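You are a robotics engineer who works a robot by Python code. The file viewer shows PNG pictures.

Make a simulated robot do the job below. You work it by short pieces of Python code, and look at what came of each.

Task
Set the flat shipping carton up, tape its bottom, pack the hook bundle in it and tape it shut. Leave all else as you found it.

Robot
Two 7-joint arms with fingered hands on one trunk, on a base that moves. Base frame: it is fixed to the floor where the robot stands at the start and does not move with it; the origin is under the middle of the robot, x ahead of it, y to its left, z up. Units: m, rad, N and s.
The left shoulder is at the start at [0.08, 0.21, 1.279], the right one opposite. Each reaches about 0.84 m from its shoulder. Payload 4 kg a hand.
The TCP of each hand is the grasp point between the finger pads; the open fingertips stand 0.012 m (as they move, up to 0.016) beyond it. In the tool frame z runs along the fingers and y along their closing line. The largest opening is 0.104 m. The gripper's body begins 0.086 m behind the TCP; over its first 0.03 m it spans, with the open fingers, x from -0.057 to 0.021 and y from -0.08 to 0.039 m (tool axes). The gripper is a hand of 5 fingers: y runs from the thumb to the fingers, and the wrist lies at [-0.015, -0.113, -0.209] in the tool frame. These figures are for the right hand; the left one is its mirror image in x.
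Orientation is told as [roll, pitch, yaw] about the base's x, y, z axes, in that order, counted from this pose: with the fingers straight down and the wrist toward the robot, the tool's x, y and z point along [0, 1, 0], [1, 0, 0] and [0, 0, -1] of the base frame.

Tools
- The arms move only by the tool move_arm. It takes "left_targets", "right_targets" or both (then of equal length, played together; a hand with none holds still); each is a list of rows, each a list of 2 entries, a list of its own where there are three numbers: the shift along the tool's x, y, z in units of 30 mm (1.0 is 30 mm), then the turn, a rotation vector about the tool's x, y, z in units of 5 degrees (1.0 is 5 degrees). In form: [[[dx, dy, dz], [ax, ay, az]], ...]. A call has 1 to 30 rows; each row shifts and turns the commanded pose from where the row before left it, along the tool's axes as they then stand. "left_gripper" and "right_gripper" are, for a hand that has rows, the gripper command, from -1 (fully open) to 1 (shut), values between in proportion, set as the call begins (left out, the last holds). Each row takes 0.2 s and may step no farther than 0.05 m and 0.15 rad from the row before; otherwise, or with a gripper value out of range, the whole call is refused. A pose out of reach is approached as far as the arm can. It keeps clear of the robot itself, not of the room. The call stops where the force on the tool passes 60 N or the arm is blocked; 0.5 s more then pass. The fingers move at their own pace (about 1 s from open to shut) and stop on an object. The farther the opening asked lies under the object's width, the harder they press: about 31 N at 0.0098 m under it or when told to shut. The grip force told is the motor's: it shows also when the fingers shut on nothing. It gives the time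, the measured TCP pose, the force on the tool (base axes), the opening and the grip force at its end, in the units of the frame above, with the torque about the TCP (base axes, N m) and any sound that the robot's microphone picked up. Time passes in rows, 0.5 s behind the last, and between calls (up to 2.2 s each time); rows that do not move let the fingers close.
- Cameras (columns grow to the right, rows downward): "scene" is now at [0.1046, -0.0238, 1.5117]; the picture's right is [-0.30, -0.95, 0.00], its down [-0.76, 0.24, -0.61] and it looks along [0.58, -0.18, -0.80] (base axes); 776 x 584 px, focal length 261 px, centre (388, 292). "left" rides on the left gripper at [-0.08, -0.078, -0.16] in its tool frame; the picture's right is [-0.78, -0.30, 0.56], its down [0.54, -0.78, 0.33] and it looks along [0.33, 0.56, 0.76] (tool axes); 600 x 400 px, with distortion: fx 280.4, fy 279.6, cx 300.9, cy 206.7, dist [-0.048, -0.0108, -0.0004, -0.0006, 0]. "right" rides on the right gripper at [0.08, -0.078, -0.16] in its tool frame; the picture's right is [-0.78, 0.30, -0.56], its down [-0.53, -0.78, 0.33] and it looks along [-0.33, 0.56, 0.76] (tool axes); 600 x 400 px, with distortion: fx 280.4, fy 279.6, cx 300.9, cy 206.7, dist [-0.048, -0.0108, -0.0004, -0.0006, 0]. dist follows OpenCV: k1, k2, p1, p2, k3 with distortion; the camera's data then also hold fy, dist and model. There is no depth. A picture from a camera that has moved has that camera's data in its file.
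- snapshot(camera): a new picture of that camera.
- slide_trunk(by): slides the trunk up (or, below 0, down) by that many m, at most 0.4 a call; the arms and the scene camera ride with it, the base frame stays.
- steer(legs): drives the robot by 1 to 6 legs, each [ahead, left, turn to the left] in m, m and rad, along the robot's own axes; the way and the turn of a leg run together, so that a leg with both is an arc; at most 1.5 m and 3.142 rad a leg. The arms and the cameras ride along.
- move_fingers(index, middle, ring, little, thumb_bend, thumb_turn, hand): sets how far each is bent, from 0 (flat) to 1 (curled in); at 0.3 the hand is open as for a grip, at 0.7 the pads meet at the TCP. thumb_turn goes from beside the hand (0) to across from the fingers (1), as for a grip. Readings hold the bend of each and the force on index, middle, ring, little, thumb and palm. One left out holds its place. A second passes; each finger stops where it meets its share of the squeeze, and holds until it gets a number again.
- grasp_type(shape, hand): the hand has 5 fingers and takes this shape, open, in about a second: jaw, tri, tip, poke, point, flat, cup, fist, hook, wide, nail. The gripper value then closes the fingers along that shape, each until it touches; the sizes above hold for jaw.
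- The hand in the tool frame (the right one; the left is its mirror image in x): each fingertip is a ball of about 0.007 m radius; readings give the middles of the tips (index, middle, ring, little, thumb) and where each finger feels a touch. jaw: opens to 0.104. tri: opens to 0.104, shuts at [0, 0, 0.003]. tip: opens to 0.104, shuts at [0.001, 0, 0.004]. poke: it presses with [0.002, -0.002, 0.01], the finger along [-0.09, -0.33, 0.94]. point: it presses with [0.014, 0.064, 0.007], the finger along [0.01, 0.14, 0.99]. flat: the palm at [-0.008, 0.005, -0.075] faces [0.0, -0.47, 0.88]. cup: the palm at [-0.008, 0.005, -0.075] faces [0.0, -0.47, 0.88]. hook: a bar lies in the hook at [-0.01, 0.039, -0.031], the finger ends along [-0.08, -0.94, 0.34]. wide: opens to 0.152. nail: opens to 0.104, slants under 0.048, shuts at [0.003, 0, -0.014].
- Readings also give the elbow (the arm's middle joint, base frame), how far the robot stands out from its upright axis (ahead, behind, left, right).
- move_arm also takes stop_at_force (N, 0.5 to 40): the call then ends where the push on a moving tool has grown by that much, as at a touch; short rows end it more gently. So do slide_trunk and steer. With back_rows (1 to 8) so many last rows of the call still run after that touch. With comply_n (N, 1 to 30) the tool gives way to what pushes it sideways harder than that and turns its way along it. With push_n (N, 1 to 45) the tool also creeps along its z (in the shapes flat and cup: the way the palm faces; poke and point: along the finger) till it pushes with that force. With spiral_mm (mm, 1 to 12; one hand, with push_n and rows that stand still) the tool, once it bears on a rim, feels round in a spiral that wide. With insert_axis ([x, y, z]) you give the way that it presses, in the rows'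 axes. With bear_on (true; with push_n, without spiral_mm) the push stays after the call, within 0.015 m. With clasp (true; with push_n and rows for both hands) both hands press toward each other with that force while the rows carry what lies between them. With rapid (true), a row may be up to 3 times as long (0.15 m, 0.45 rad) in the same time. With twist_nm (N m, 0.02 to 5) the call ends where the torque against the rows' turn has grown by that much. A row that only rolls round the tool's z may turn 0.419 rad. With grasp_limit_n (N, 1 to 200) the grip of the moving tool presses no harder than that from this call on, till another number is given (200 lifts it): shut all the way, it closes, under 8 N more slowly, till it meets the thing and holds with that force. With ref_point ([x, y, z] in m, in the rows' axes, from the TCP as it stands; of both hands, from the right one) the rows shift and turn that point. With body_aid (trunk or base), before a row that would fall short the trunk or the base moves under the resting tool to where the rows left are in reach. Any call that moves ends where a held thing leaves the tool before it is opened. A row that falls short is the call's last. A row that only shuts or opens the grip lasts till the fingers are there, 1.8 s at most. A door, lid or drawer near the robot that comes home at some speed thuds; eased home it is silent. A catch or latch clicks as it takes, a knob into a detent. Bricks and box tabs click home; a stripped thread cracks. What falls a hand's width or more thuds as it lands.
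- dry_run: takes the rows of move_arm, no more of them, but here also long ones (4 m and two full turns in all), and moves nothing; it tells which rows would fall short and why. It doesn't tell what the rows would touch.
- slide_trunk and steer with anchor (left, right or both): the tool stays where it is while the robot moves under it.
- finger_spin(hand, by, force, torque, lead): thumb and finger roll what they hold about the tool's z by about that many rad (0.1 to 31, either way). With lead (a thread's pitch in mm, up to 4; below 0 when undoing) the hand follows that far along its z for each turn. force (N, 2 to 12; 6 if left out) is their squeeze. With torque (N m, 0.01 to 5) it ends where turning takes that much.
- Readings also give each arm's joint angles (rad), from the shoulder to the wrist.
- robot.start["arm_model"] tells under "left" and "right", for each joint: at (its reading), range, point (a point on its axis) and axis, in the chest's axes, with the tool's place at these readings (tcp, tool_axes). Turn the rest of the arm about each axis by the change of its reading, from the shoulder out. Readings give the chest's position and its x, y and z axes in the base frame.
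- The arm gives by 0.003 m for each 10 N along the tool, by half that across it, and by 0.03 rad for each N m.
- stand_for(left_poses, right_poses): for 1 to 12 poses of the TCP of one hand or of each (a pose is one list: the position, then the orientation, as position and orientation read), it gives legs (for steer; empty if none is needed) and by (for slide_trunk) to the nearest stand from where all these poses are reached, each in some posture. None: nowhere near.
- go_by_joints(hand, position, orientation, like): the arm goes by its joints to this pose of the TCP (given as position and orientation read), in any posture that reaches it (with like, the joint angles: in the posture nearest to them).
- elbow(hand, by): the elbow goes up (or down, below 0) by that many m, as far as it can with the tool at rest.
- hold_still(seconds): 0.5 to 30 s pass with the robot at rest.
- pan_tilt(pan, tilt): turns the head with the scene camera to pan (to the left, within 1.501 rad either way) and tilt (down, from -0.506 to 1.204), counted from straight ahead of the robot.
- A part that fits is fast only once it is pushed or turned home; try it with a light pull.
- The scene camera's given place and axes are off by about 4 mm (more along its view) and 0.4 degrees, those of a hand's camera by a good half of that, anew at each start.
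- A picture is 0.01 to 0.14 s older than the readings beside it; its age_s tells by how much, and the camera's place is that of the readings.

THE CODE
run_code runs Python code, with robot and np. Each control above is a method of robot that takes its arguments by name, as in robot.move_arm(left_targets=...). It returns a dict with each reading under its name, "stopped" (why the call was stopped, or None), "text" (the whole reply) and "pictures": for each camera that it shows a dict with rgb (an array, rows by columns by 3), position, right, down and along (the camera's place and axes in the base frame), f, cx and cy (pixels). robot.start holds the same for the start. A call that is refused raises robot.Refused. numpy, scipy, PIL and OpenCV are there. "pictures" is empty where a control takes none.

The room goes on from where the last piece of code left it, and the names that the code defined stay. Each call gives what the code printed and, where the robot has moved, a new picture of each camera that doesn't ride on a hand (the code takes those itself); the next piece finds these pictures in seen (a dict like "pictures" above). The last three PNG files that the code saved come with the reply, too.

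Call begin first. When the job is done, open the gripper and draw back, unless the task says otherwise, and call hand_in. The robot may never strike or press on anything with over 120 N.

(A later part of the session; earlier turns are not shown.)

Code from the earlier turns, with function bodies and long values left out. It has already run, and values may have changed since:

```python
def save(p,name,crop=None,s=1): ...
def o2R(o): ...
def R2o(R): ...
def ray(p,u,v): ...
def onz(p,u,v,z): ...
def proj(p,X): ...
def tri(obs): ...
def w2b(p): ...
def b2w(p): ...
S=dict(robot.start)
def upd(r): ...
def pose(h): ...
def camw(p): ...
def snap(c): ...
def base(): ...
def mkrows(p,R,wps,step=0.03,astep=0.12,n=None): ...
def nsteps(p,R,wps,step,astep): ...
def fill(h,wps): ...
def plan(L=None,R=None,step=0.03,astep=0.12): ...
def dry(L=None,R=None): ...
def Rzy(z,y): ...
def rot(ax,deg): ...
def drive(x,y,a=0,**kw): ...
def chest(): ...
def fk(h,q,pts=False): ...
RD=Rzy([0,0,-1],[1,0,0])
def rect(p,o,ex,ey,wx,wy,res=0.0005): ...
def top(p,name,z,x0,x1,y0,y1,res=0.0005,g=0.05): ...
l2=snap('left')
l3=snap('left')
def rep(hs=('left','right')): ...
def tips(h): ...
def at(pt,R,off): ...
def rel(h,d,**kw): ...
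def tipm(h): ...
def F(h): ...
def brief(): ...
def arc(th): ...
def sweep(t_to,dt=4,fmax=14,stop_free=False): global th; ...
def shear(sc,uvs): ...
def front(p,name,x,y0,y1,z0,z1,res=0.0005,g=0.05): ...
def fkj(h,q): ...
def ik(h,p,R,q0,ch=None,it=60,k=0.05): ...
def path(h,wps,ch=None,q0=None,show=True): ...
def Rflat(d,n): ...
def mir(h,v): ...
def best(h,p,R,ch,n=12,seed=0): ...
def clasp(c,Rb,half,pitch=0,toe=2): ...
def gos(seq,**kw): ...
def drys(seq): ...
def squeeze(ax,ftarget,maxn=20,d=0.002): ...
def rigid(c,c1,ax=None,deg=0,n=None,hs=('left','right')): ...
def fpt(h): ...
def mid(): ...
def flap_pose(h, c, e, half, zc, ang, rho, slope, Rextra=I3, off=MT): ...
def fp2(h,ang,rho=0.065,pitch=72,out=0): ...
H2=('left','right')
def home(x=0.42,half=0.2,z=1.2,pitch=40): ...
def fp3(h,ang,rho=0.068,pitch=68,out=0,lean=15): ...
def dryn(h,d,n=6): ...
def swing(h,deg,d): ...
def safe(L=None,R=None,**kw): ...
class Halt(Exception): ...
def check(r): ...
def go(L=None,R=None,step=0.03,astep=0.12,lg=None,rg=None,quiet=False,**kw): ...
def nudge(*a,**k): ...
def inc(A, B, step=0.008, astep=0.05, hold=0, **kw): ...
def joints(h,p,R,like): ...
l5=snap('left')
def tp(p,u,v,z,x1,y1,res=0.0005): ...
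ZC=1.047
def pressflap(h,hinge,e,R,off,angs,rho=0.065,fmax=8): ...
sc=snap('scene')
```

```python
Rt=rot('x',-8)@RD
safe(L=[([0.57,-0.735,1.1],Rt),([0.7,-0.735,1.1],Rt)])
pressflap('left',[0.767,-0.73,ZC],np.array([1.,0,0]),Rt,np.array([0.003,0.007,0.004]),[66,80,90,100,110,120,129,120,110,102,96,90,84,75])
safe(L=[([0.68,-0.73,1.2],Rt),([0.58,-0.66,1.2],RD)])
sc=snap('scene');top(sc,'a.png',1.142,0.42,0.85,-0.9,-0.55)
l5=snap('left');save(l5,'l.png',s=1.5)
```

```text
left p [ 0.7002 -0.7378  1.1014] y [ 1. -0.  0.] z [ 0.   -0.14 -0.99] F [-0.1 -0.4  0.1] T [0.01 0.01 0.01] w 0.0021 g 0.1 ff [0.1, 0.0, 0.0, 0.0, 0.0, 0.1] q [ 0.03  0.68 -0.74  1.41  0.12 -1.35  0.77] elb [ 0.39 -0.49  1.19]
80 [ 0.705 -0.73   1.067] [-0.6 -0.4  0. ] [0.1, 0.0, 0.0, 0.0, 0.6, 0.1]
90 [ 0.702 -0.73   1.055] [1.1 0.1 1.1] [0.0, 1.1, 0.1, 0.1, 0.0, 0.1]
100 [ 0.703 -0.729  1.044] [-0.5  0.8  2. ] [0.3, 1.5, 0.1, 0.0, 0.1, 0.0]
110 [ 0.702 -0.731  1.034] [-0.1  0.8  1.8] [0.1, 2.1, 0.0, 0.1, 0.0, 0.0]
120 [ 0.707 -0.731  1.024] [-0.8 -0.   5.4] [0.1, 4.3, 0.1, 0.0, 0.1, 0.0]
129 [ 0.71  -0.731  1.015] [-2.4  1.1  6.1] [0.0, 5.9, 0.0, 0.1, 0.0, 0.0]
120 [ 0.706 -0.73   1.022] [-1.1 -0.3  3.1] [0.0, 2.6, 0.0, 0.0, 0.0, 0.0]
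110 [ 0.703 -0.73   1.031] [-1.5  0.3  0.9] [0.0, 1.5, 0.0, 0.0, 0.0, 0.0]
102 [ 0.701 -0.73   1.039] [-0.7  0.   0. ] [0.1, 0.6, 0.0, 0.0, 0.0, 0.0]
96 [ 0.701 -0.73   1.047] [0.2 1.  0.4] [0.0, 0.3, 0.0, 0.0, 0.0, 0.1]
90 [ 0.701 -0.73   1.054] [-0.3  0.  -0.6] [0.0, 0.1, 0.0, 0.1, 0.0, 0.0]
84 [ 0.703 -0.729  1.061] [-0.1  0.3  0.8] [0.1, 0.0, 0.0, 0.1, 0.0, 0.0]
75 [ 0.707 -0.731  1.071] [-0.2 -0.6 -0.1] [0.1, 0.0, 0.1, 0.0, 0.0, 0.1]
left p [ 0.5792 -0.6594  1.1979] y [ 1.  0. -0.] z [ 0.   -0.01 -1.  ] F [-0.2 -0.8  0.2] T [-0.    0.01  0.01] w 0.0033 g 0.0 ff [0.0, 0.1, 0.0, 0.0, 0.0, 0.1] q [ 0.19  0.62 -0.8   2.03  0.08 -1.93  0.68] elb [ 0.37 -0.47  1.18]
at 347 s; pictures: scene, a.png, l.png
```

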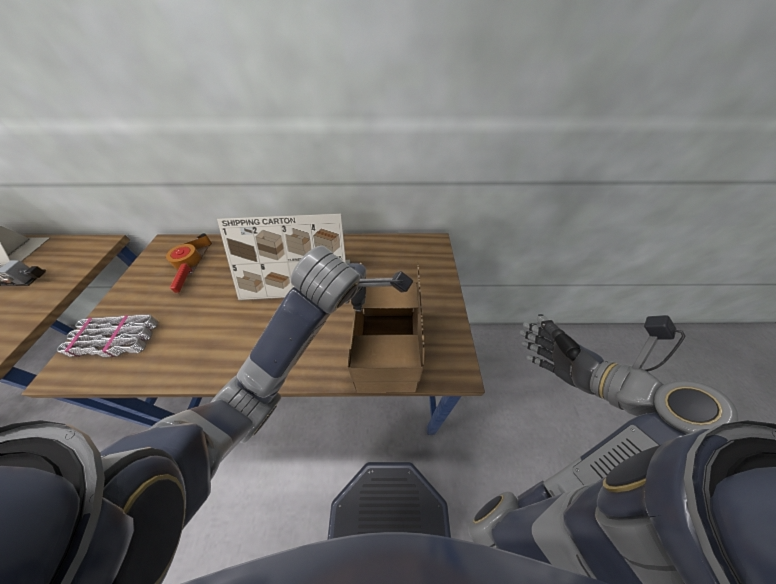

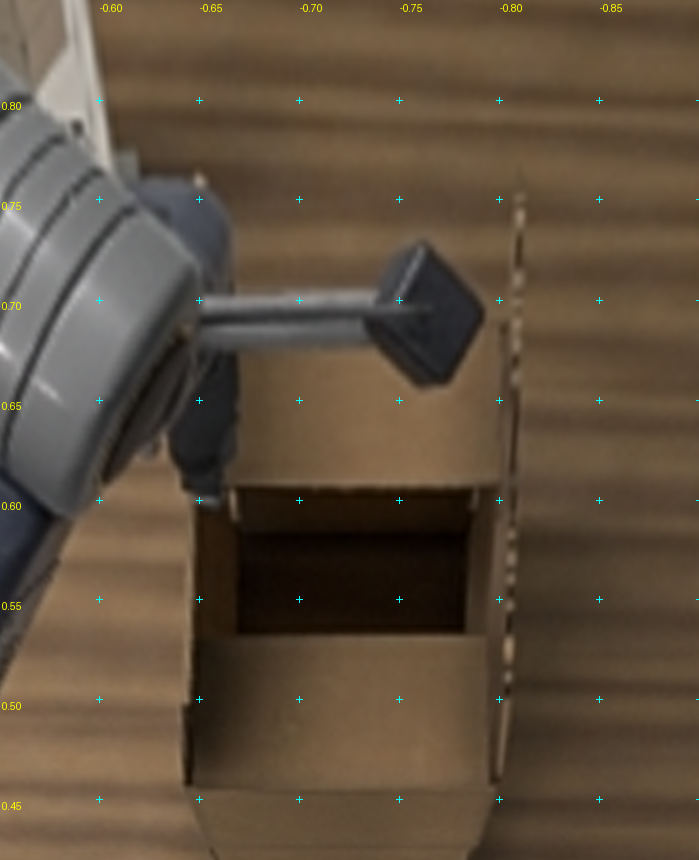

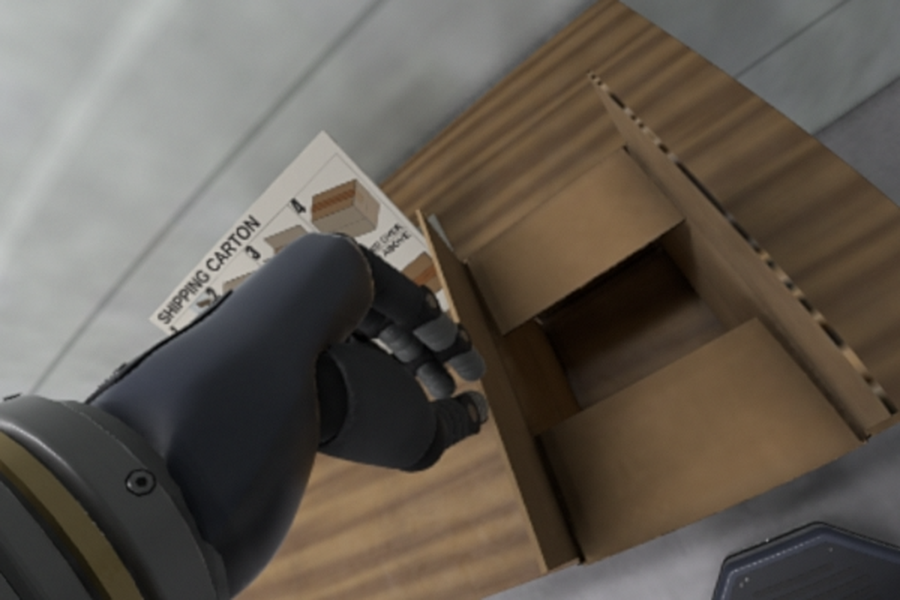

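```python
cB=np.array([0.631,-0.726,0]);Rb=rot('z',-1.0);ex,ey=Rb[:,0],Rb[:,1]
safe(L=([0.56,-0.55,1.22],RD),quiet=True)
upd(robot.grasp_type(shape='flat',hand='left'))
A={h:fp3(h,0,out=0.06,pitch=62) for h in H2}
A2={h:(A[h][0]+[0,0,0.04],A[h][1]) for h in H2}
safe(L=A2['left'],R=A2['right'])
drys([{h:fp3(h,a,pitch=62) for h in H2} for a in(0,30,60,90)])
```

```text
left p [ 0.6108 -0.6086  1.2485] y [ 0.42  0.25 -0.87] z [ 0.2  -0.96 -0.18] F [-0.5  0.2 -0.6] T [-0.04 -0.01  0.  ] w 0.0959 g 0.1 ff [0.0, 0.0, 0.0, 0.0, 0.0, 0.0] q [ 0.74  0.5  -0.58  1.94  1.02 -1.71  1.85] elb [ 0.3  -0.42  1.16]
right p [ 0.6088 -0.8422  1.2469] y [ 0.41 -0.26 -0.87] z [ 0.24  0.96 -0.18] F [0.4 0.7 1.1] T [-0.    0.01 -0.01] w 0.0 g 0.0 ff [0.1, 0.0, 0.0, 0.0, 0.0, 0.0] q [ 0.62  0.44 -0.43  1.96  0.94 -1.75  1.84] elb [ 0.3  -1.01  1.15]
every row is in reach
left fingertips at the last pose, as now bent (base frame): [[0.453, -0.844, 1.078], [0.437, -0.846, 1.057], [0.415, -0.839, 1.057], [0.385, -0.828, 1.067], [0.461, -0.831, 1.129]]
right fingertips at the last pose, as now bent (base frame): [[0.438, -0.894, 1.077], [0.425, -0.885, 1.057], [0.403, -0.878, 1.056], [0.371, -0.873, 1.066], [0.437, -0.909, 1.129]]
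at 354 s; pictures: scene
```

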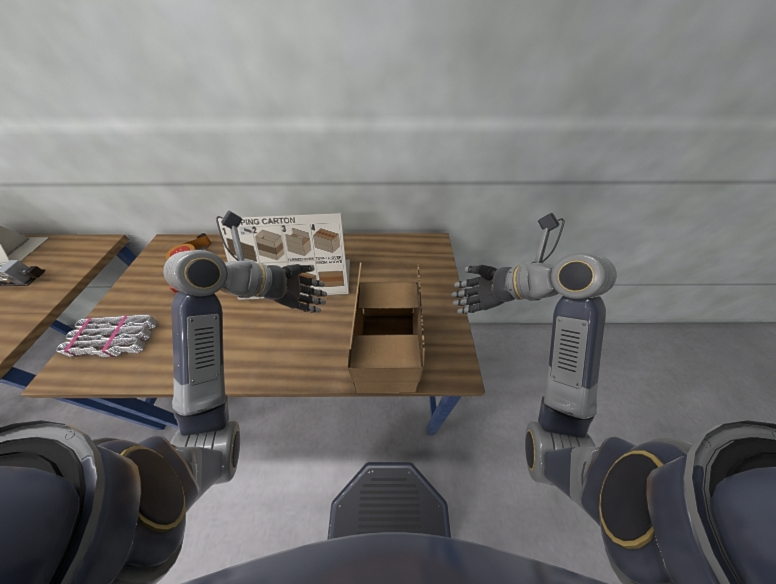

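```python
ZC=1.05
def LF(a): return {h:fp3(h,a,pitch=62) for h in H2}
gos(LF(-5),step=0.015,quiet=True);gos(LF(0),quiet=True);brief()
angs=[0,8,16,24,32,40,50,60,70,78,84,88]
for a0,a1 in zip(angs[:-1],angs[1:]):
    inc(LF(a0),LF(a1),step=0.005,hold=1);print(a1,end=' ');brief()
    if max(np.linalg.norm(F(h)) for h in H2)>12:break
sc=snap('scene');save(sc,'a.png',(260,230,510,430),4)
```

```text
L [ 0.638  -0.6258  1.1238] [ 0.1  0.9 -0.3] [0.1, 0.0, 0.1, 0.0, 0.0, 0.1] R [ 0.6335 -0.8248  1.1242] [ 0.9 -0.7 -0.7] [0.0, 0.1, 0.0, 0.0, 0.0, 0.0] 
8 L [ 0.6383 -0.634   1.1224] [ 0.1  2.2 -0.5] [0.1, 0.5, 1.2, 0.0, 0.0, 0.0] R [ 0.6366 -0.8165  1.1248] [-0.6 -2.5  0.4] [0.0, 0.8, 0.8, 0.0, 0.1, 0.0] 
16 L [ 0.6372 -0.641   1.1231] [-1.1  5.1 -0.4] [0.1, 1.2, 2.4, 0.1, 0.0, 0.0] R [ 0.6341 -0.8097  1.1258] [-0.5 -2.   1.1] [0.0, 0.7, 3.0, 0.0, 0.0, 0.0] 
24 L [ 0.6383 -0.6499  1.1223] [-0.2  5.  -0.1] [0.0, 0.5, 4.3, 0.0, 0.0, 0.1] R [ 0.6357 -0.8019  1.1237] [ 0.5 -5.9  0.4] [0.1, 2.9, 2.6, 0.0, 0.0, 0.1] 
32 L [ 0.6371 -0.6576  1.1201] [0.1 6.4 0.5] [0.0, 2.2, 4.0, 0.1, 0.0, 0.1] R [ 0.6367 -0.7937  1.12  ] [-0.5 -6.4  1.5] [0.0, 1.7, 4.8, 0.1, 0.0, 0.0] 
40 L [ 0.6371 -0.666   1.1154] [-0.4  7.2  1.1] [0.1, 1.7, 4.8, 0.0, 0.0, 0.0] R [ 0.6359 -0.7863  1.1163] [-0.8 -6.6  1.8] [0.1, 2.9, 3.8, 0.1, 0.0, 0.1] 
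50 L [ 0.6372 -0.6783  1.11  ] [-0.6  6.3  3.1] [0.0, 0.1, 5.8, 0.0, 0.0, 0.0] R [ 0.6359 -0.7762  1.1101] [-0.4 -5.7  3.5] [0.0, 0.1, 7.0, 0.0, 0.0, 0.0] 
60 L [ 0.637  -0.684   1.0999] [-0.6  3.5  4.8] [0.0, 1.3, 4.3, 0.0, 0.0, 0.1] R [ 0.6373 -0.7629  1.103 ] [ 1.2 -5.5  4.2] [0.0, 0.1, 6.6, 0.0, 0.1, 0.0] 
70 L [ 0.6367 -0.6939  1.0922] [0.1 3.  3.7] [0.1, 0.1, 3.9, 0.1, 0.0, 0.0] R [ 0.6355 -0.7589  1.0933] [ 0.8 -2.8  5.3] [0.0, 0.0, 6.4, 0.0, 0.0, 0.0] 
78 L [ 0.6364 -0.6979  1.0815] [0.  1.5 5. ] [0.0, 0.1, 4.5, 0.0, 0.0, 0.0] R [ 0.6363 -0.7547  1.0835] [ 0.8 -2.7  3.9] [0.0, 0.0, 5.3, 0.1, 0.1, 0.1] 
84 L [ 0.6373 -0.7006  1.0755] [0.2 3.1 3.7] [0.0, 0.1, 4.1, 0.1, 0.0, 0.1] R [ 0.6355 -0.7492  1.0766] [-0.6 -1.4  4.6] [0.0, 0.0, 5.0, 0.0, 0.0, 0.1] 
88 L [ 0.6385 -0.7022  1.0706] [0.5 1.1 5.1] [0.0, 0.1, 3.9, 0.0, 0.0, 0.1] R [ 0.6336 -0.7479  1.0715] [-0.7  0.4  4.6] [0.1, 0.0, 4.4, 0.1, 0.1, 0.1]
at 368 s; pictures: scene, a.png
```

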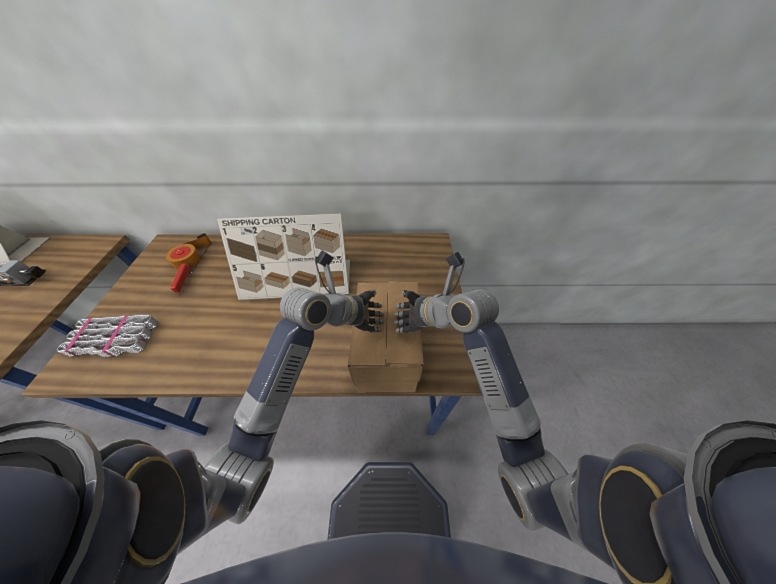

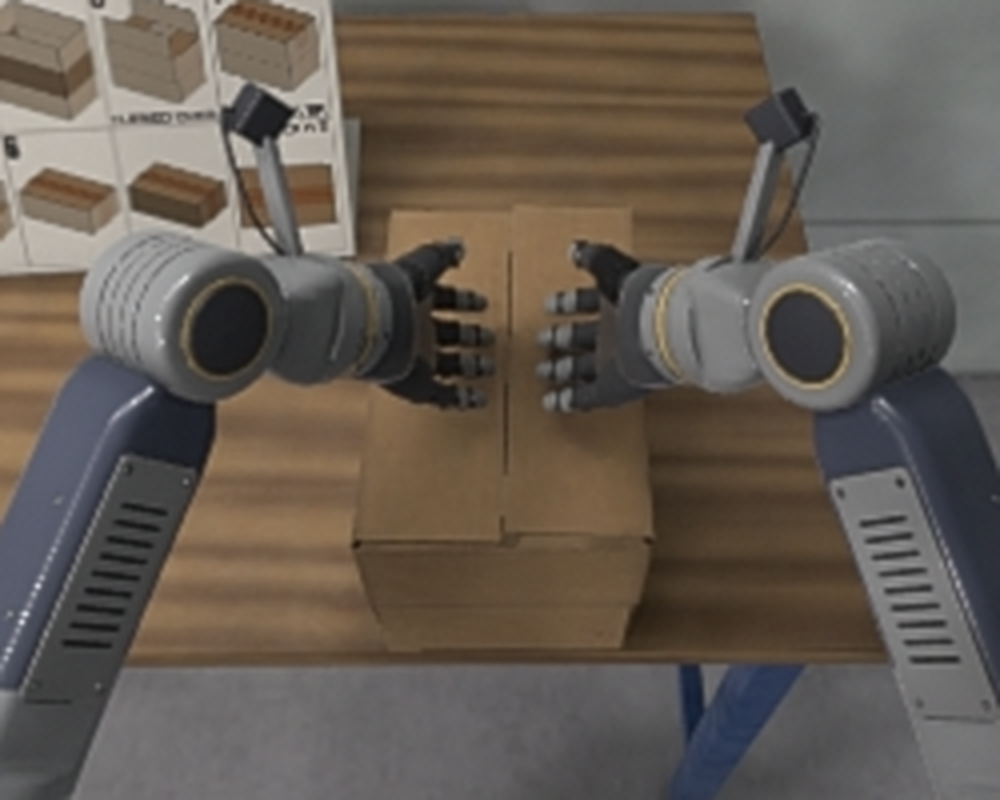

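```python
for i in range(10):
    dl=[0,0,-0.002*(F('left')[2]<10)];dr=[0,0,-0.002*(F('right')[2]<10)]
    nudge(dl=dl,dr=dr,hold=2);brief()
    if min(F('left')[2],F('right')[2])>10:break
print(tips('left'),tips('right'))
sc=snap('scene');top(sc,'a.png',1.052,0.42,0.85,-0.9,-0.55)
upd(robot.hold_still(seconds=20));brief()
for i in range(10):
    nudge(dl=[0,0.0008*i/3,0.006],dr=[0,-0.0008*i/3,0.006],hold=2);brief()
    if sum(S['left_finger forces'])+sum(S['right_finger forces'])<0.5:break
```

```text
L [ 0.6381 -0.7012  1.0702] [0.2 0.4 5.8] [0.0, 0.1, 5.4, 0.1, 0.1, 0.0] R [ 0.6334 -0.7471  1.0697] [-1.4  0.2  4.1] [0.0, 0.1, 4.5, 0.0, 0.0, 0.0] 
L [ 0.6363 -0.7014  1.068 ] [1.5 1.2 9.4] [0.1, 0.0, 9.0, 0.0, 0.0, 0.0] R [ 0.6335 -0.7495  1.0693] [-1.2 -0.5  7.4] [0.0, 0.1, 6.7, 0.0, 0.0, 0.0] 
L [ 0.6364 -0.7033  1.0692] [-0.4  0.3 11.6] [0.0, 0.5, 11.4, 0.1, 0.1, 0.0] R [ 0.6335 -0.7481  1.0685] [-1.1 -1.2 10. ] [0.1, 1.6, 7.5, 0.1, 0.0, 0.1] 
L [ 0.6371 -0.7027  1.0683] [ 1.3 -0.7 10.6] [0.0, 0.0, 10.5, 0.1, 0.1, 0.1] R [ 0.634  -0.748   1.0687] [1.  0.8 8.3] [0.0, 0.1, 7.9, 0.1, 0.0, 0.0] 
L [ 0.6374 -0.7035  1.0696] [ 0.5  0.8 11.9] [0.0, 0.0, 12.6, 0.0, 0.0, 0.1] R [ 0.6336 -0.7489  1.0685] [-2.2  0.  15.1] [0.0, 0.4, 14.6, 0.1, 0.0, 0.0] 
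[[ 0.6552 -0.6993  1.0836]
 [ 0.6408 -0.7055  1.0638]
 [ 0.6163 -0.7058  1.0613]
 [ 0.5844 -0.7008  1.0728]
 [ 0.659  -0.6859  1.1362]] [[ 0.6511 -0.7523  1.0814]
 [ 0.6374 -0.7469  1.0618]
 [ 0.6122 -0.7474  1.0624]
 [ 0.5816 -0.749   1.0706]
 [ 0.653  -0.7675  1.1335]]
L [ 0.637  -0.7021  1.0693] [ 0.2 -1.2 13.5] [0.0, 0.0, 13.6, 0.0, 0.1, 0.1] R [ 0.634  -0.7472  1.0696] [-1.6  1.5 17.1] [0.1, 0.0, 16.7, 0.1, 0.0, 0.1] 
L [ 0.6352 -0.7049  1.0713] [ 2.  -1.7  5.1] [0.0, 0.0, 5.6, 0.0, 0.0, 0.1] R [ 0.6357 -0.7493  1.0703] [-0.5  1.3 10.2] [0.0, 0.0, 9.6, 0.0, 0.0, 0.0] 
L [ 0.6374 -0.7016  1.0736] [-0.   0.9  2. ] [0.1, 0.0, 1.9, 0.1, 0.0, 0.2] R [ 0.6347 -0.75    1.0721] [-1.3 -0.8  2.2] [0.1, 0.0, 2.9, 0.0, 0.0, 0.0] 
L [ 0.6384 -0.7009  1.082 ] [-0.6  0.9  1.1] [0.0, 0.0, 1.4, 0.0, 0.0, 0.0] R [ 0.6348 -0.7486  1.0783] [0.3 0.2 1.8] [0.1, 0.0, 1.6, 0.0, 0.0, 0.1] 
L [ 0.6359 -0.7019  1.0868] [0.7 0.3 0.7] [0.1, 0.0, 0.7, 0.0, 0.1, 0.0] R [ 0.635  -0.7487  1.0843] [-1.  -0.6  0.9] [0.1, 0.1, 1.8, 0.0, 0.0, 0.0] 
L [ 0.6375 -0.7024  1.0924] [0.4 1.  0.8] [0.0, 0.0, 0.2, 0.0, 0.1, 0.1] R [ 0.6346 -0.7496  1.0896] [-1.   0.3  1.2] [0.0, 0.0, 0.9, 0.0, 0.0, 0.0] 
L [ 0.6374 -0.6978  1.0979] [-0.7  1.4  0.3] [0.0, 0.1, 0.1, 0.0, 0.0, 0.0] R [ 0.6345 -0.7503  1.0949] [ 0.3 -0.3 -0.6] [0.0, 0.0, 0.0, 0.0, 0.0, 0.0]
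at 402 s; pictures: scene, a.png
```

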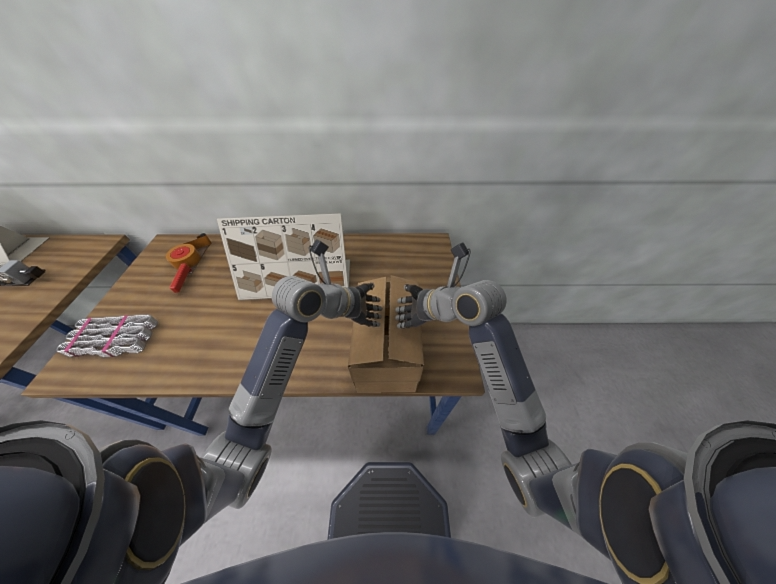

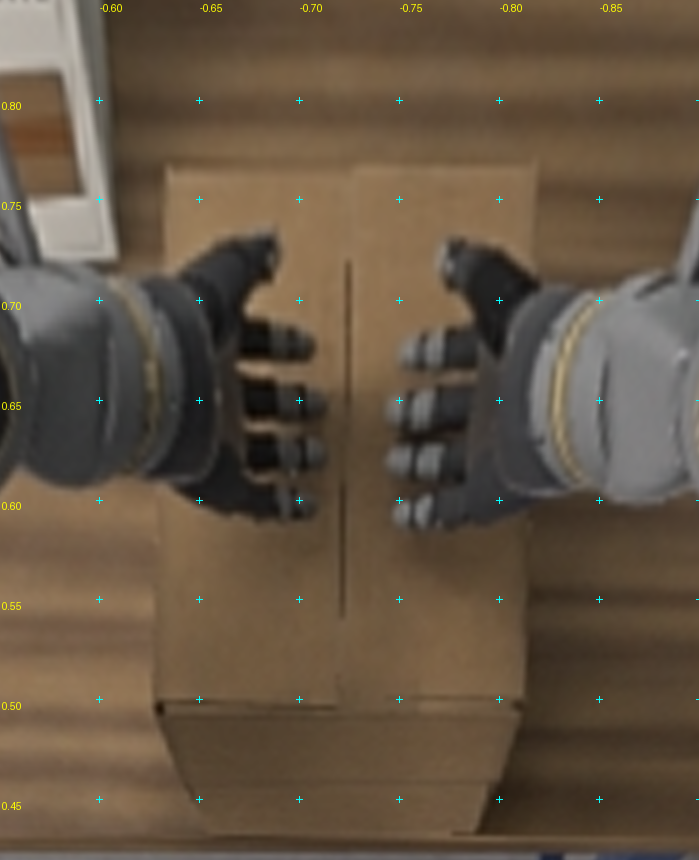

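```python
nudge(dl=[0,0.03,0.08],dr=[0,-0.03,0.08],n=4)
hm=home(0.48,0.24,1.2,55);safe(L=hm['left'],R=hm['right'],quiet=True)
drive(0.05,-0.726,0)
sc=snap('scene');save(sc,'a.png',(290,230,490,420),4)
drive(0.05,-0.08,0)
upd(robot.grasp_type(shape='wide',hand='left'))
RG=rot('y',-18)@rot('z',-85)@RD
for ch in([0.33,-0.06,1.3],[0.37,-0.05,1.28],[0.4,-0.05,1.28]):
    B=best('left',[1.045,0.144,0.895],RG,ch,6);print(ch,[(round(m,2),q.round(2),P[3].round(2)) for m,q,P in B[:1]])
```

```text
base [ 0.0484 -0.7207 -0.003 ] None
base [ 0.0489 -0.0805 -0.003 ] None
[0.33, -0.06, 1.3] []
[0.37, -0.05, 1.28] [(np.float64(0.41), array([-0.04,  1.31,  1.92,  0.44,  2.14,  1.26,  0.87]), array([0.74, 0.13, 1.21]))]
[0.4, -0.05, 1.28] [(np.float64(0.67), array([ 0.4 ,  0.92, -0.61,  0.71,  1.16, -1.26, -1.73]), array([0.68, 0.26, 1.09]))]
at 411 s; pictures: scene, a.png
```

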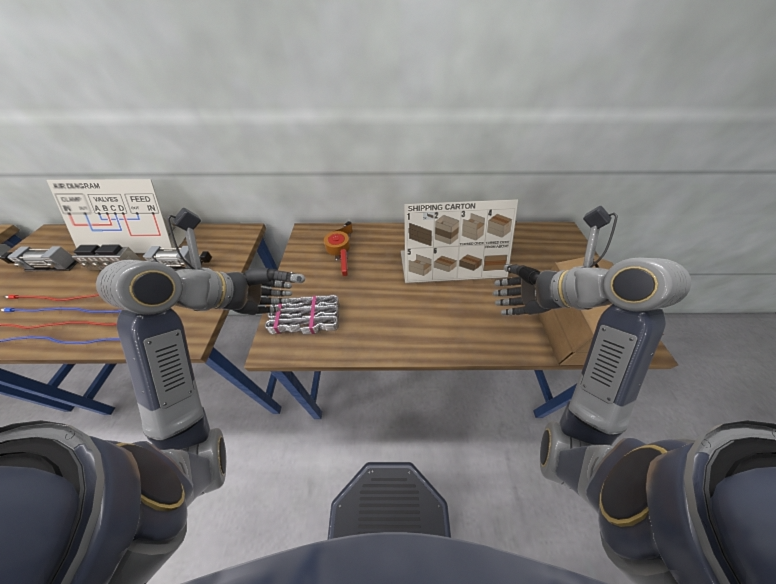

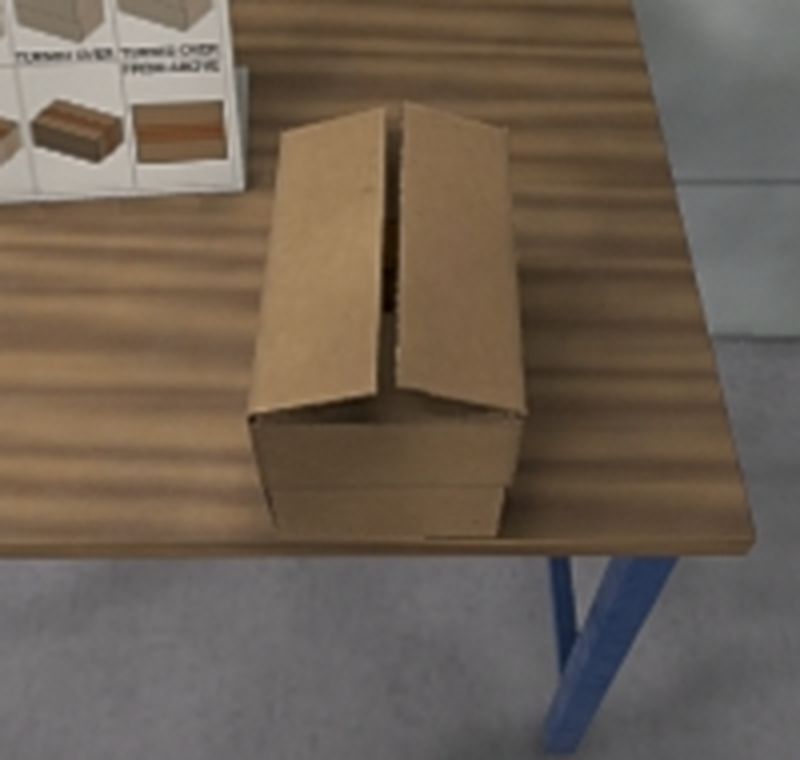

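```python
for yaw,pit,p in((110,-45,[0.45,-0.15,1.15]),(120,-40,[0.38,-0.15,1.15]),(100,-45,[0.4,-0.2,1.15]),(120,-25,[0.4,-0.2,1.1])):
    R=rot('z',yaw)@rot('y',pit)@RD;B=best('right',p,R,None,6);print(yaw,pit,p,[(round(m,2),q.round(2),P[3].round(2)) for m,q,P in B[:1]])
go(L=([0.5,0.25,1.15],rot('z',-40)@RD))
upd(robot.grasp_type(shape='jaw',hand='right'))
safe(R=[([0.48,-0.25,1.17],rot('z',55)@rot('y',-30)@RD),([0.42,-0.2,1.15],rot('z',112)@rot('y',-35)@RD)])
r5=snap('right');save(r5,'r.png',s=1.5)
```

```text
110 -45 [0.45, -0.15, 1.15] [(np.float64(0.35), array([ 0.79,  0.76, -1.19,  1.2 ,  2.12, -1.66, -1.61]), array([ 0.25, -0.45,  1.21]))]
120 -40 [0.38, -0.15, 1.15] [(np.float64(0.35), array([ 0.93,  0.8 , -1.42,  1.43,  2.13, -1.66, -1.58]), array([ 0.24, -0.47,  1.22]))]
100 -45 [0.4, -0.2, 1.15] [(np.float64(0.38), array([ 1.28,  0.66, -1.43,  1.5 ,  2.08, -1.63, -1.55]), array([ 0.16, -0.47,  1.19]))]
120 -25 [0.4, -0.2, 1.1] [(np.float64(0.4), array([ 0.97,  0.93, -1.54,  1.41,  2.01, -1.61, -1.67]), array([ 0.24, -0.5 ,  1.25]))]
left p [0.5    0.2496 1.1473] y [ 0.76 -0.64 -0.  ] z [-0.  0. -1.] F [0.5 0.7 0.6] T [0.02 0.03 0.01] w 0.152 g 0.0 ff [0.0, 0.0, 0.0, 0.0, 0.0, 0.1] q [ 1.23  0.67 -0.84  1.71  1.06 -1.66 -0.73] elb [0.18 0.3  1.19]
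right p [ 0.4198 -0.2003  1.149 ] y [-0.3   0.76  0.58] z [-0.22  0.54 -0.82] F [ 0.4  0.1 -0.3] T [0.04 0.01 0.  ] w 0.0987 g 0.1 ff [0.1, 0.0, 0.0, 0.0, 0.0, 0.1] q [ 0.84  0.61 -0.91  1.39  1.79 -1.93 -1.47] elb [ 0.22 -0.43  1.18]
at 424 s; pictures: scene, r.png
```

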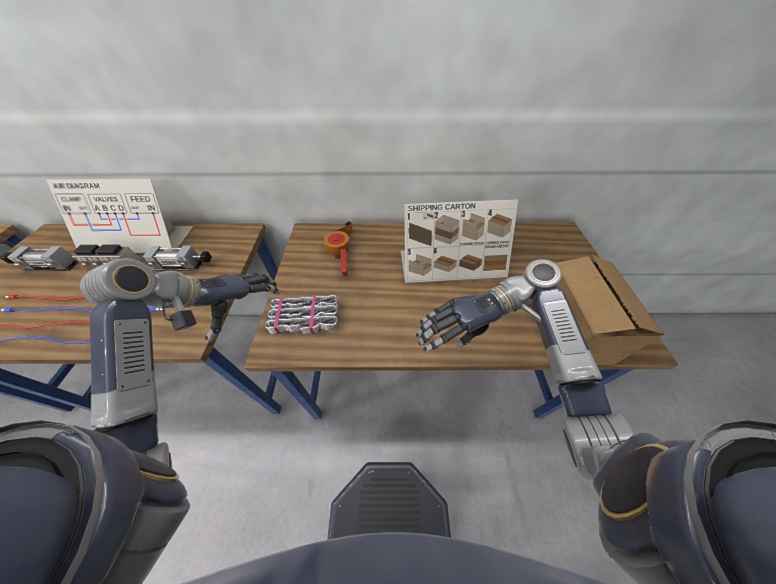

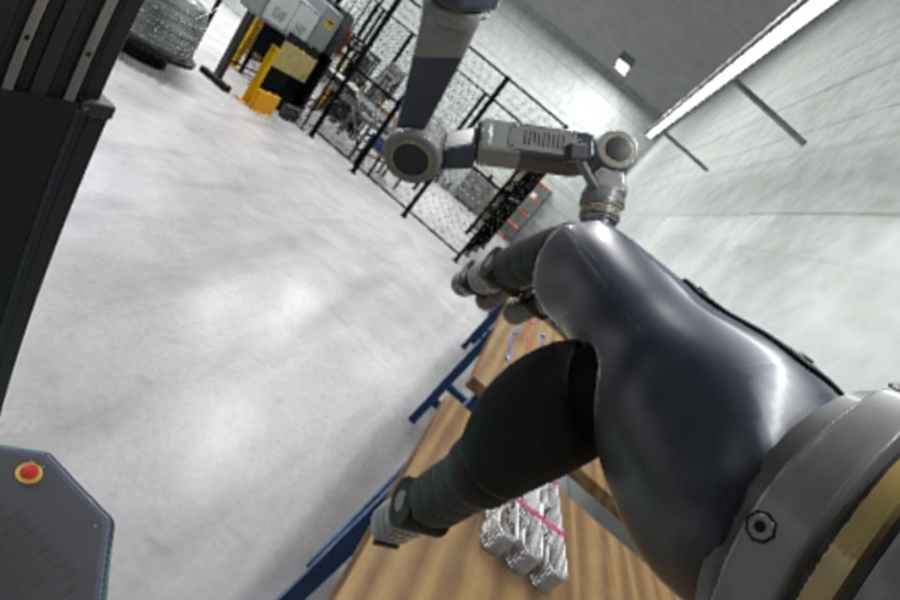

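```python
def ony(p,u,v,y):
    o,d=ray(p,u,v); return o+d*(y-o[1])/d[1]
b=base()
for u,v in((113,108),(0,415),(143,0)): print(ony(r5,u/1.5,v/1.5,b[1]+0.07)-[b[0],0,0])
safe(R=([0.42,-0.17,1.2],rot('z',118)@rot('y',-62)@rot('x',0)@RD))
r5=snap('right');save(r5,'r.png',s=1.5)
```

```text
[-0.0595 -0.0104  1.0419]
[-0.0582 -0.0104  0.5307]
[-0.0838 -0.0104  1.1509]
right p [ 0.4213 -0.1702  1.1991] y [-0.22  0.42  0.88] z [-0.41  0.78 -0.47] F [-0.8 -0.  -0.7] T [0.01 0.01 0.  ] w 0.0987 g 0.0 ff [0.0, 0.0, 0.1, 0.0, 0.1, 0.0] q [ 0.71  0.64 -0.93  1.14  2.24 -1.95 -1.52] elb [ 0.25 -0.42  1.18]
at 425 s; pictures: scene, r.png
```

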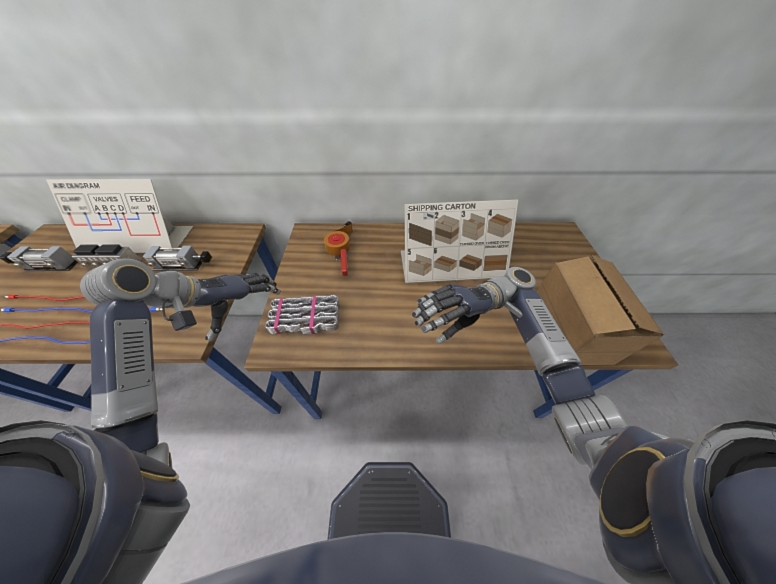

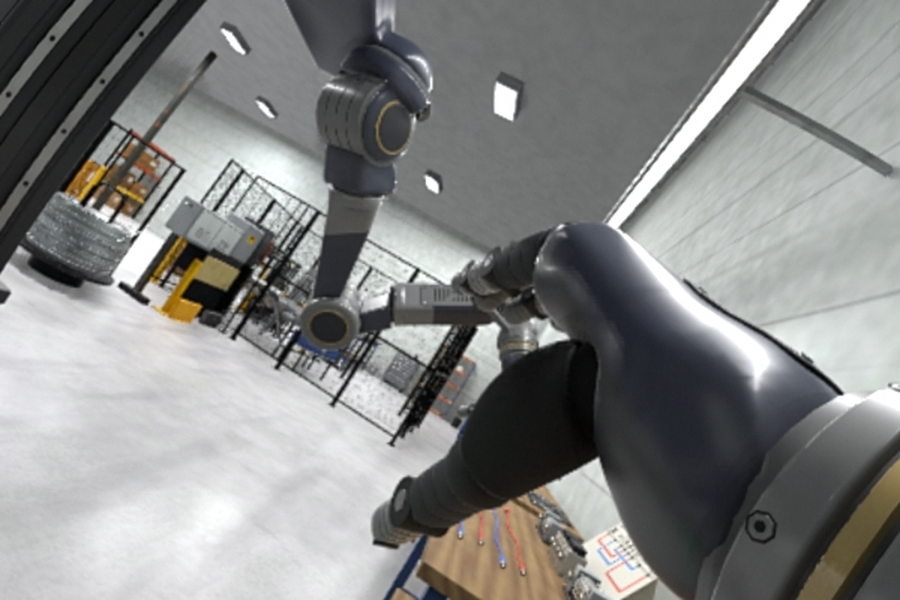

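```python
safe(R=[([0.45,-0.25,1.17],rot('z',60)@rot('y',-35)@RD),([0.41,-0.28,1.15],rot('z',25)@rot('y',-25)@RD)])
safe(L=([0.6,0.125,1.16],RG))
upd(robot.slide_trunk(by=-0.11))
drive(0.42,-0.06,0)
rep()
safe(L=([1.03,0.15,1.0],RG))
l6=snap('left');save(l6,'l.png',s=2)
print(tips('left'))
```

```text
right p [ 0.4098 -0.2803  1.1526] y [0.82 0.38 0.43] z [ 0.39  0.18 -0.9 ] F [-0.8  0.1 -0.1] T [-0.02  0.04 -0.03] w 0.0987 g 0.0 ff [0.0, 0.0, 0.0, 0.1, 0.0, 0.1] q [ 1.45 -0.5  -0.6   2.34  0.79 -1.62 -1.23] elb [ 0.1  -0.14  1.18]
left p [0.6009 0.1219 1.1629] y [ 0.09 -1.    0.03] z [ 0.3  -0.   -0.95] F [-0.2  0.  -0.8] T [ 0.04 -0.01  0.  ] w 0.152 g 0.1 ff [0.0, 0.0, 0.1, 0.0, 0.0, 0.0] q [ 0.8   0.89 -0.89  1.42  1.28 -1.49 -1.3 ] elb [0.28 0.3  1.24]
base [ 0.4185 -0.0625  0.    ] None
left p [0.9699 0.1455 1.0517] y [ 0.09 -1.    0.03] z [ 0.3  -0.   -0.95] F [-0.3  0.   0. ] T [-0.03  0.   -0.03] w 0.152 g 0.1 ff [0.0, 0.0, 0.0, 0.1, 0.0, 0.1] q [ 0.8   0.89 -0.89  1.42  1.28 -1.49 -1.3 ] elb [0.65 0.32 1.12]
right p [ 0.7807 -0.2566  1.0427] y [0.82 0.39 0.42] z [ 0.38  0.18 -0.91] F [0.1 0.8 0.2] T [-0.01 -0.02 -0.02] w 0.0987 g 0.1 ff [0.1, 0.1, 0.1, 0.0, 0.0, 0.0] q [ 1.45 -0.5  -0.6   2.34  0.79 -1.62 -1.22] elb [ 0.47 -0.12  1.07]
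left p [1.0315 0.1506 1.0008] y [ 0.08 -1.    0.02] z [ 0.31  0.   -0.95] F [ 0.2 -0.4 -0.2] T [-0.01 -0.03 -0.02] w 0.152 g 0.0 ff [0.0, 0.1, 0.0, 0.0, 0.1, 0.0] q [ 0.64  0.94 -0.86  1.06  1.3  -1.35 -1.52] elb [0.68 0.3  1.14]
[[1.0282 0.0676 1.0149]
 [1.0443 0.069  1.0189]
 [1.0601 0.0696 1.0279]
 [1.0687 0.0774 1.0522]
 [1.0198 0.2342 1.014 ]]
at 437 s; pictures: scene, l.png
```

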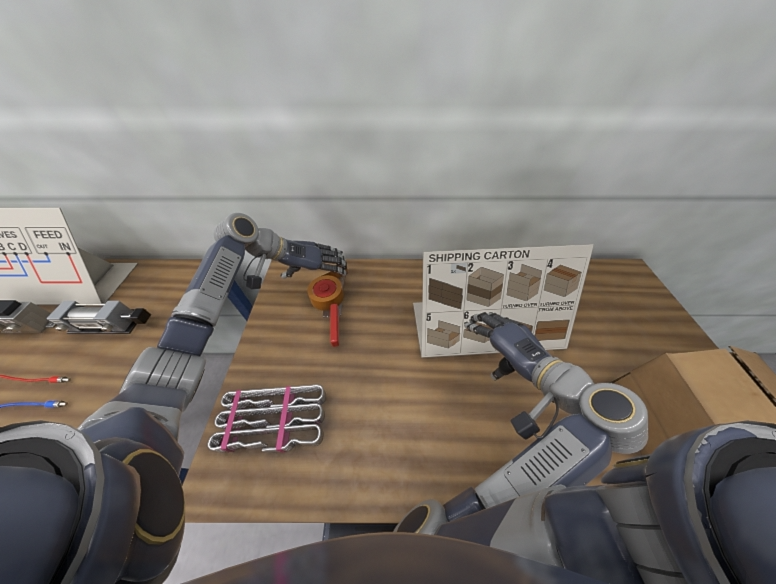

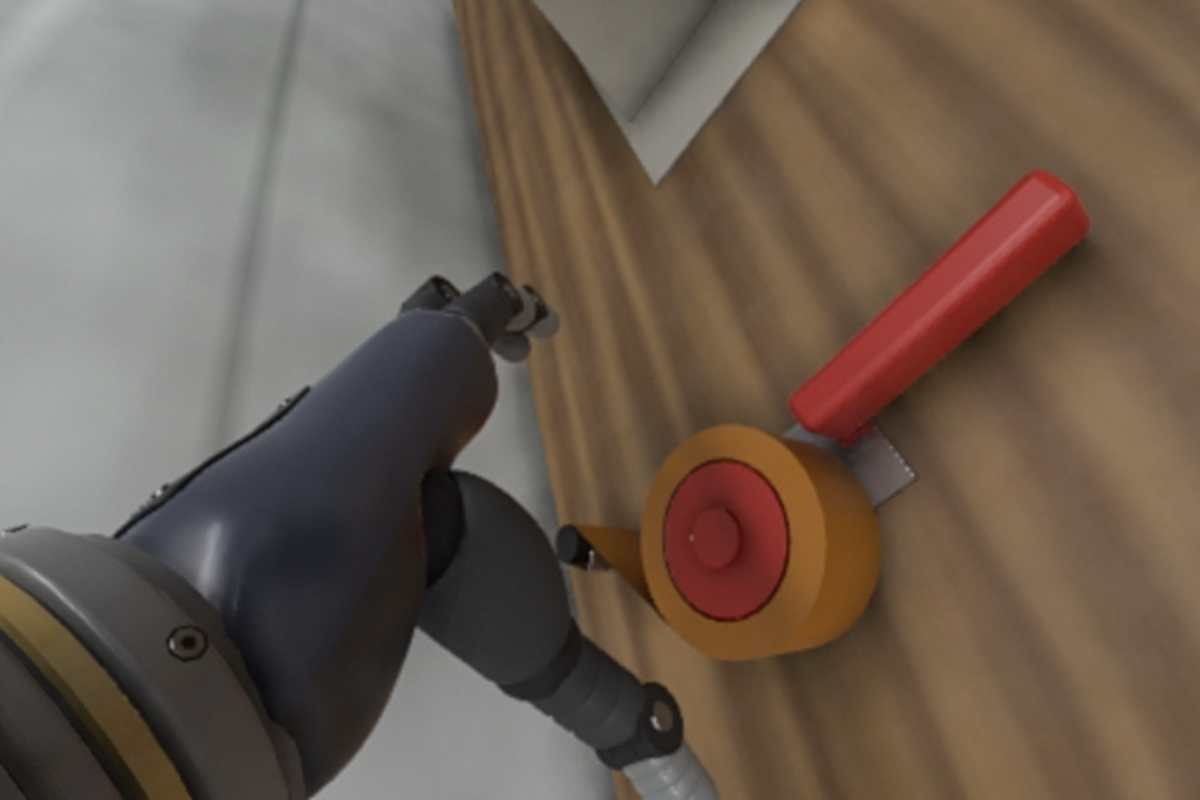

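```python
print('hub',tri([(l2,719/2,279/2),(l3,772/2,388/2),(l6,714/2,537/2)]))
print('roller',tri([(l2,707/2,142/2),(l3,743/2,203/2),(l6,570/2,544/2)]))
print('hend',tri([(l2,999/2,490/2),(l3,1084/2,657/2),(l6,1046/2,185/2)]))
print('hroot',tri([(l2,828/2,325/2),(l3,897/2,450/2),(l6,806/2,412/2)]))
Rg=rot('y',-10)@rot('z',-88)@RD
GP=np.array([1.046,0.144,0.886])
safe(L=[(GP+[0,0,0.06],Rg)],quiet=True)
safe(L=[(GP,Rg)],step=0.008,stop_at_force=6)
print(tips('left'))
save(snap('left'),'l.png',s=1.5)
```

```text
hub (array([1.0546, 0.1439, 0.9171]), [0.0019, 0.0012, 0.0008])
roller (array([1.1688, 0.0982, 0.9113]), [0.0022, 0.0008, 0.0016])
hend (array([0.8761, 0.0926, 0.9026]), [0.0013, 0.0009, 0.0012])
hroot (array([0.9954, 0.1088, 0.8992]), [0.0019, 0.001, 0.0009])
left p [1.0463 0.1451 0.887 ] y [ 0.03 -1.    0.  ] z [ 0.18  0.   -0.98] F [ 0.1  0.  -0.7] T [-0.01  0.01 -0.03] w 0.152 g 0.0 ff [0.0, 0.1, 0.0, 0.0, 0.0, 0.0] q [ 0.37  1.01 -0.8   0.44  1.37 -1.27 -1.85] elb [0.73 0.25 1.15]
[[1.0402 0.0622 0.9008]
 [1.0572 0.0617 0.9033]
 [1.0737 0.0622 0.9093]
 [1.0859 0.0691 0.9323]
 [1.0413 0.229  0.9023]]
at 440 s; pictures: scene, l.png
```

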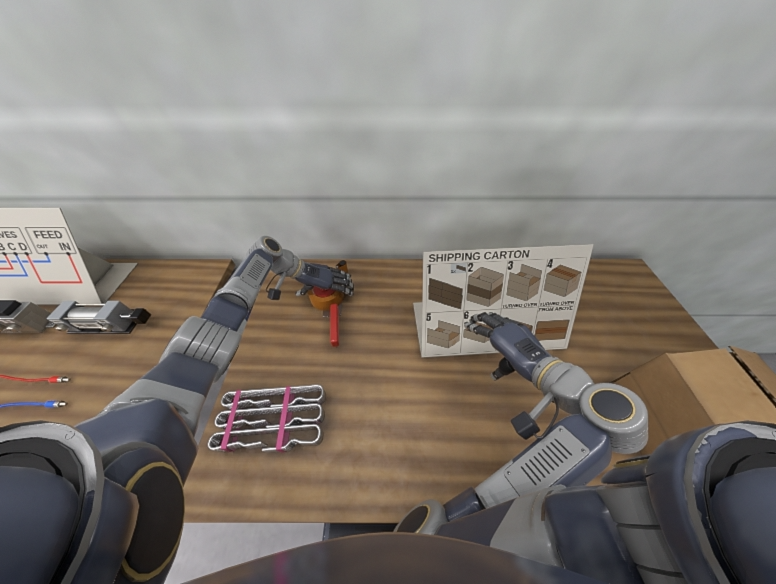

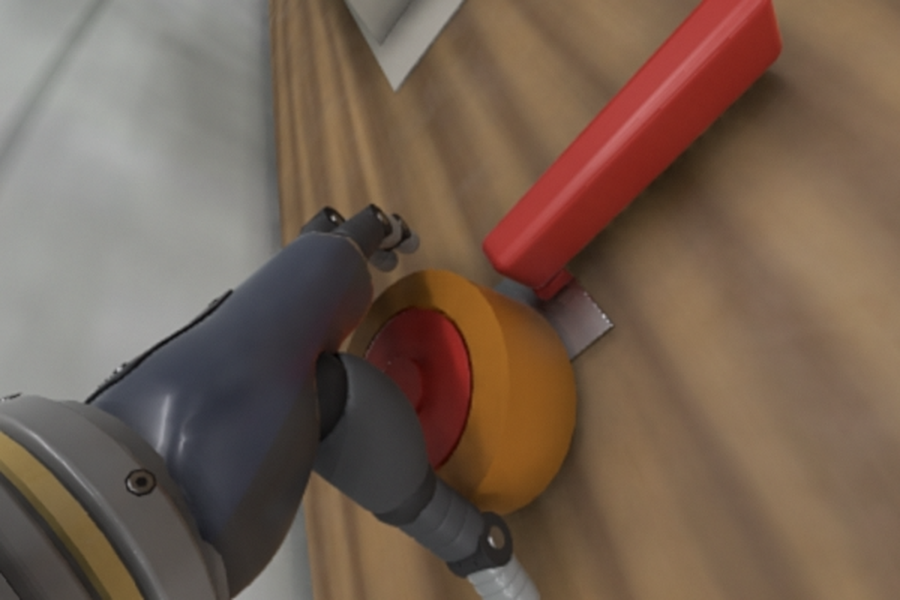

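```python
Z=[[0,0,0],[0,0,0]]
def grip(h,g,n=6,**kw):
    r=upd(robot.move_arm(**{h+'_targets':[Z]*n,h+'_gripper':g},**kw));rep(h);return r
nudge(dl=[0.006,0,0])
grip('left',1,8,grasp_limit_n=22)
print(tips('left'))
GRASP0=pose('left')
nudge(dl=[0,0,0.04],n=8,hold=3);rep('left')
l7=snap('left');save(l7,'l.png',s=1.5)
```

```text
left p [1.0535 0.145  0.8899] y [ 0.03 -1.   -0.  ] z [ 0.17  0.01 -0.98] F [0.6 0.9 3.5] T [ 0.2   0.03 -0.09] w 0.1093 g 21.8 ff [25.5, 14.6, 2.4, 1.0, 44.4, 0.1] q [ 0.34  1.04 -0.79  0.37  1.38 -1.26 -1.87] elb [0.73 0.25 1.16]
  | left_mean force: [0.18, -0.12, 1.84]
  | left_touch: [[-0.0067, 0.0481, -0.0258], [0.0111, 0.0492, 0.0046], [0.0262, 0.0458, 0.0001], [0.0402, 0.0383, -0.0183], [-0.0019, -0.0553, -0.0234]]
  | right_mean force: [-0.14, 0.06, 0.01]
[[1.0495 0.0883 0.8863]
 [1.0679 0.0927 0.8885]
 [1.0827 0.0957 0.8936]
 [1.0935 0.1026 0.9104]
 [1.0494 0.2078 0.8899]]
left p [1.0518 0.1452 0.9264] y [ 0.03 -1.    0.  ] z [ 0.17  0.   -0.98] F [-0.5 -0.1 -3.6] T [ 0.01 -0.07  0.01] w 0.1026 g 21.8 ff [24.3, 15.0, 2.2, 3.1, 42.3, 0.0] q [ 0.42  1.05 -0.84  0.54  1.38 -1.32 -1.75] elb [0.73 0.26 1.16]
  | left_mean force: [-0.03, 0.12, -4.32]
  | left_touch: [[-0.0067, 0.0475, -0.0262], [0.0108, 0.0492, 0.0032], [0.0243, 0.0446, 0.0007], [0.0394, 0.0374, -0.0164], [-0.0036, -0.0552, -0.0233]]
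  | right_mean force: [0.03, 0.08, -0.1]
at 447 s; pictures: scene, l.png
```

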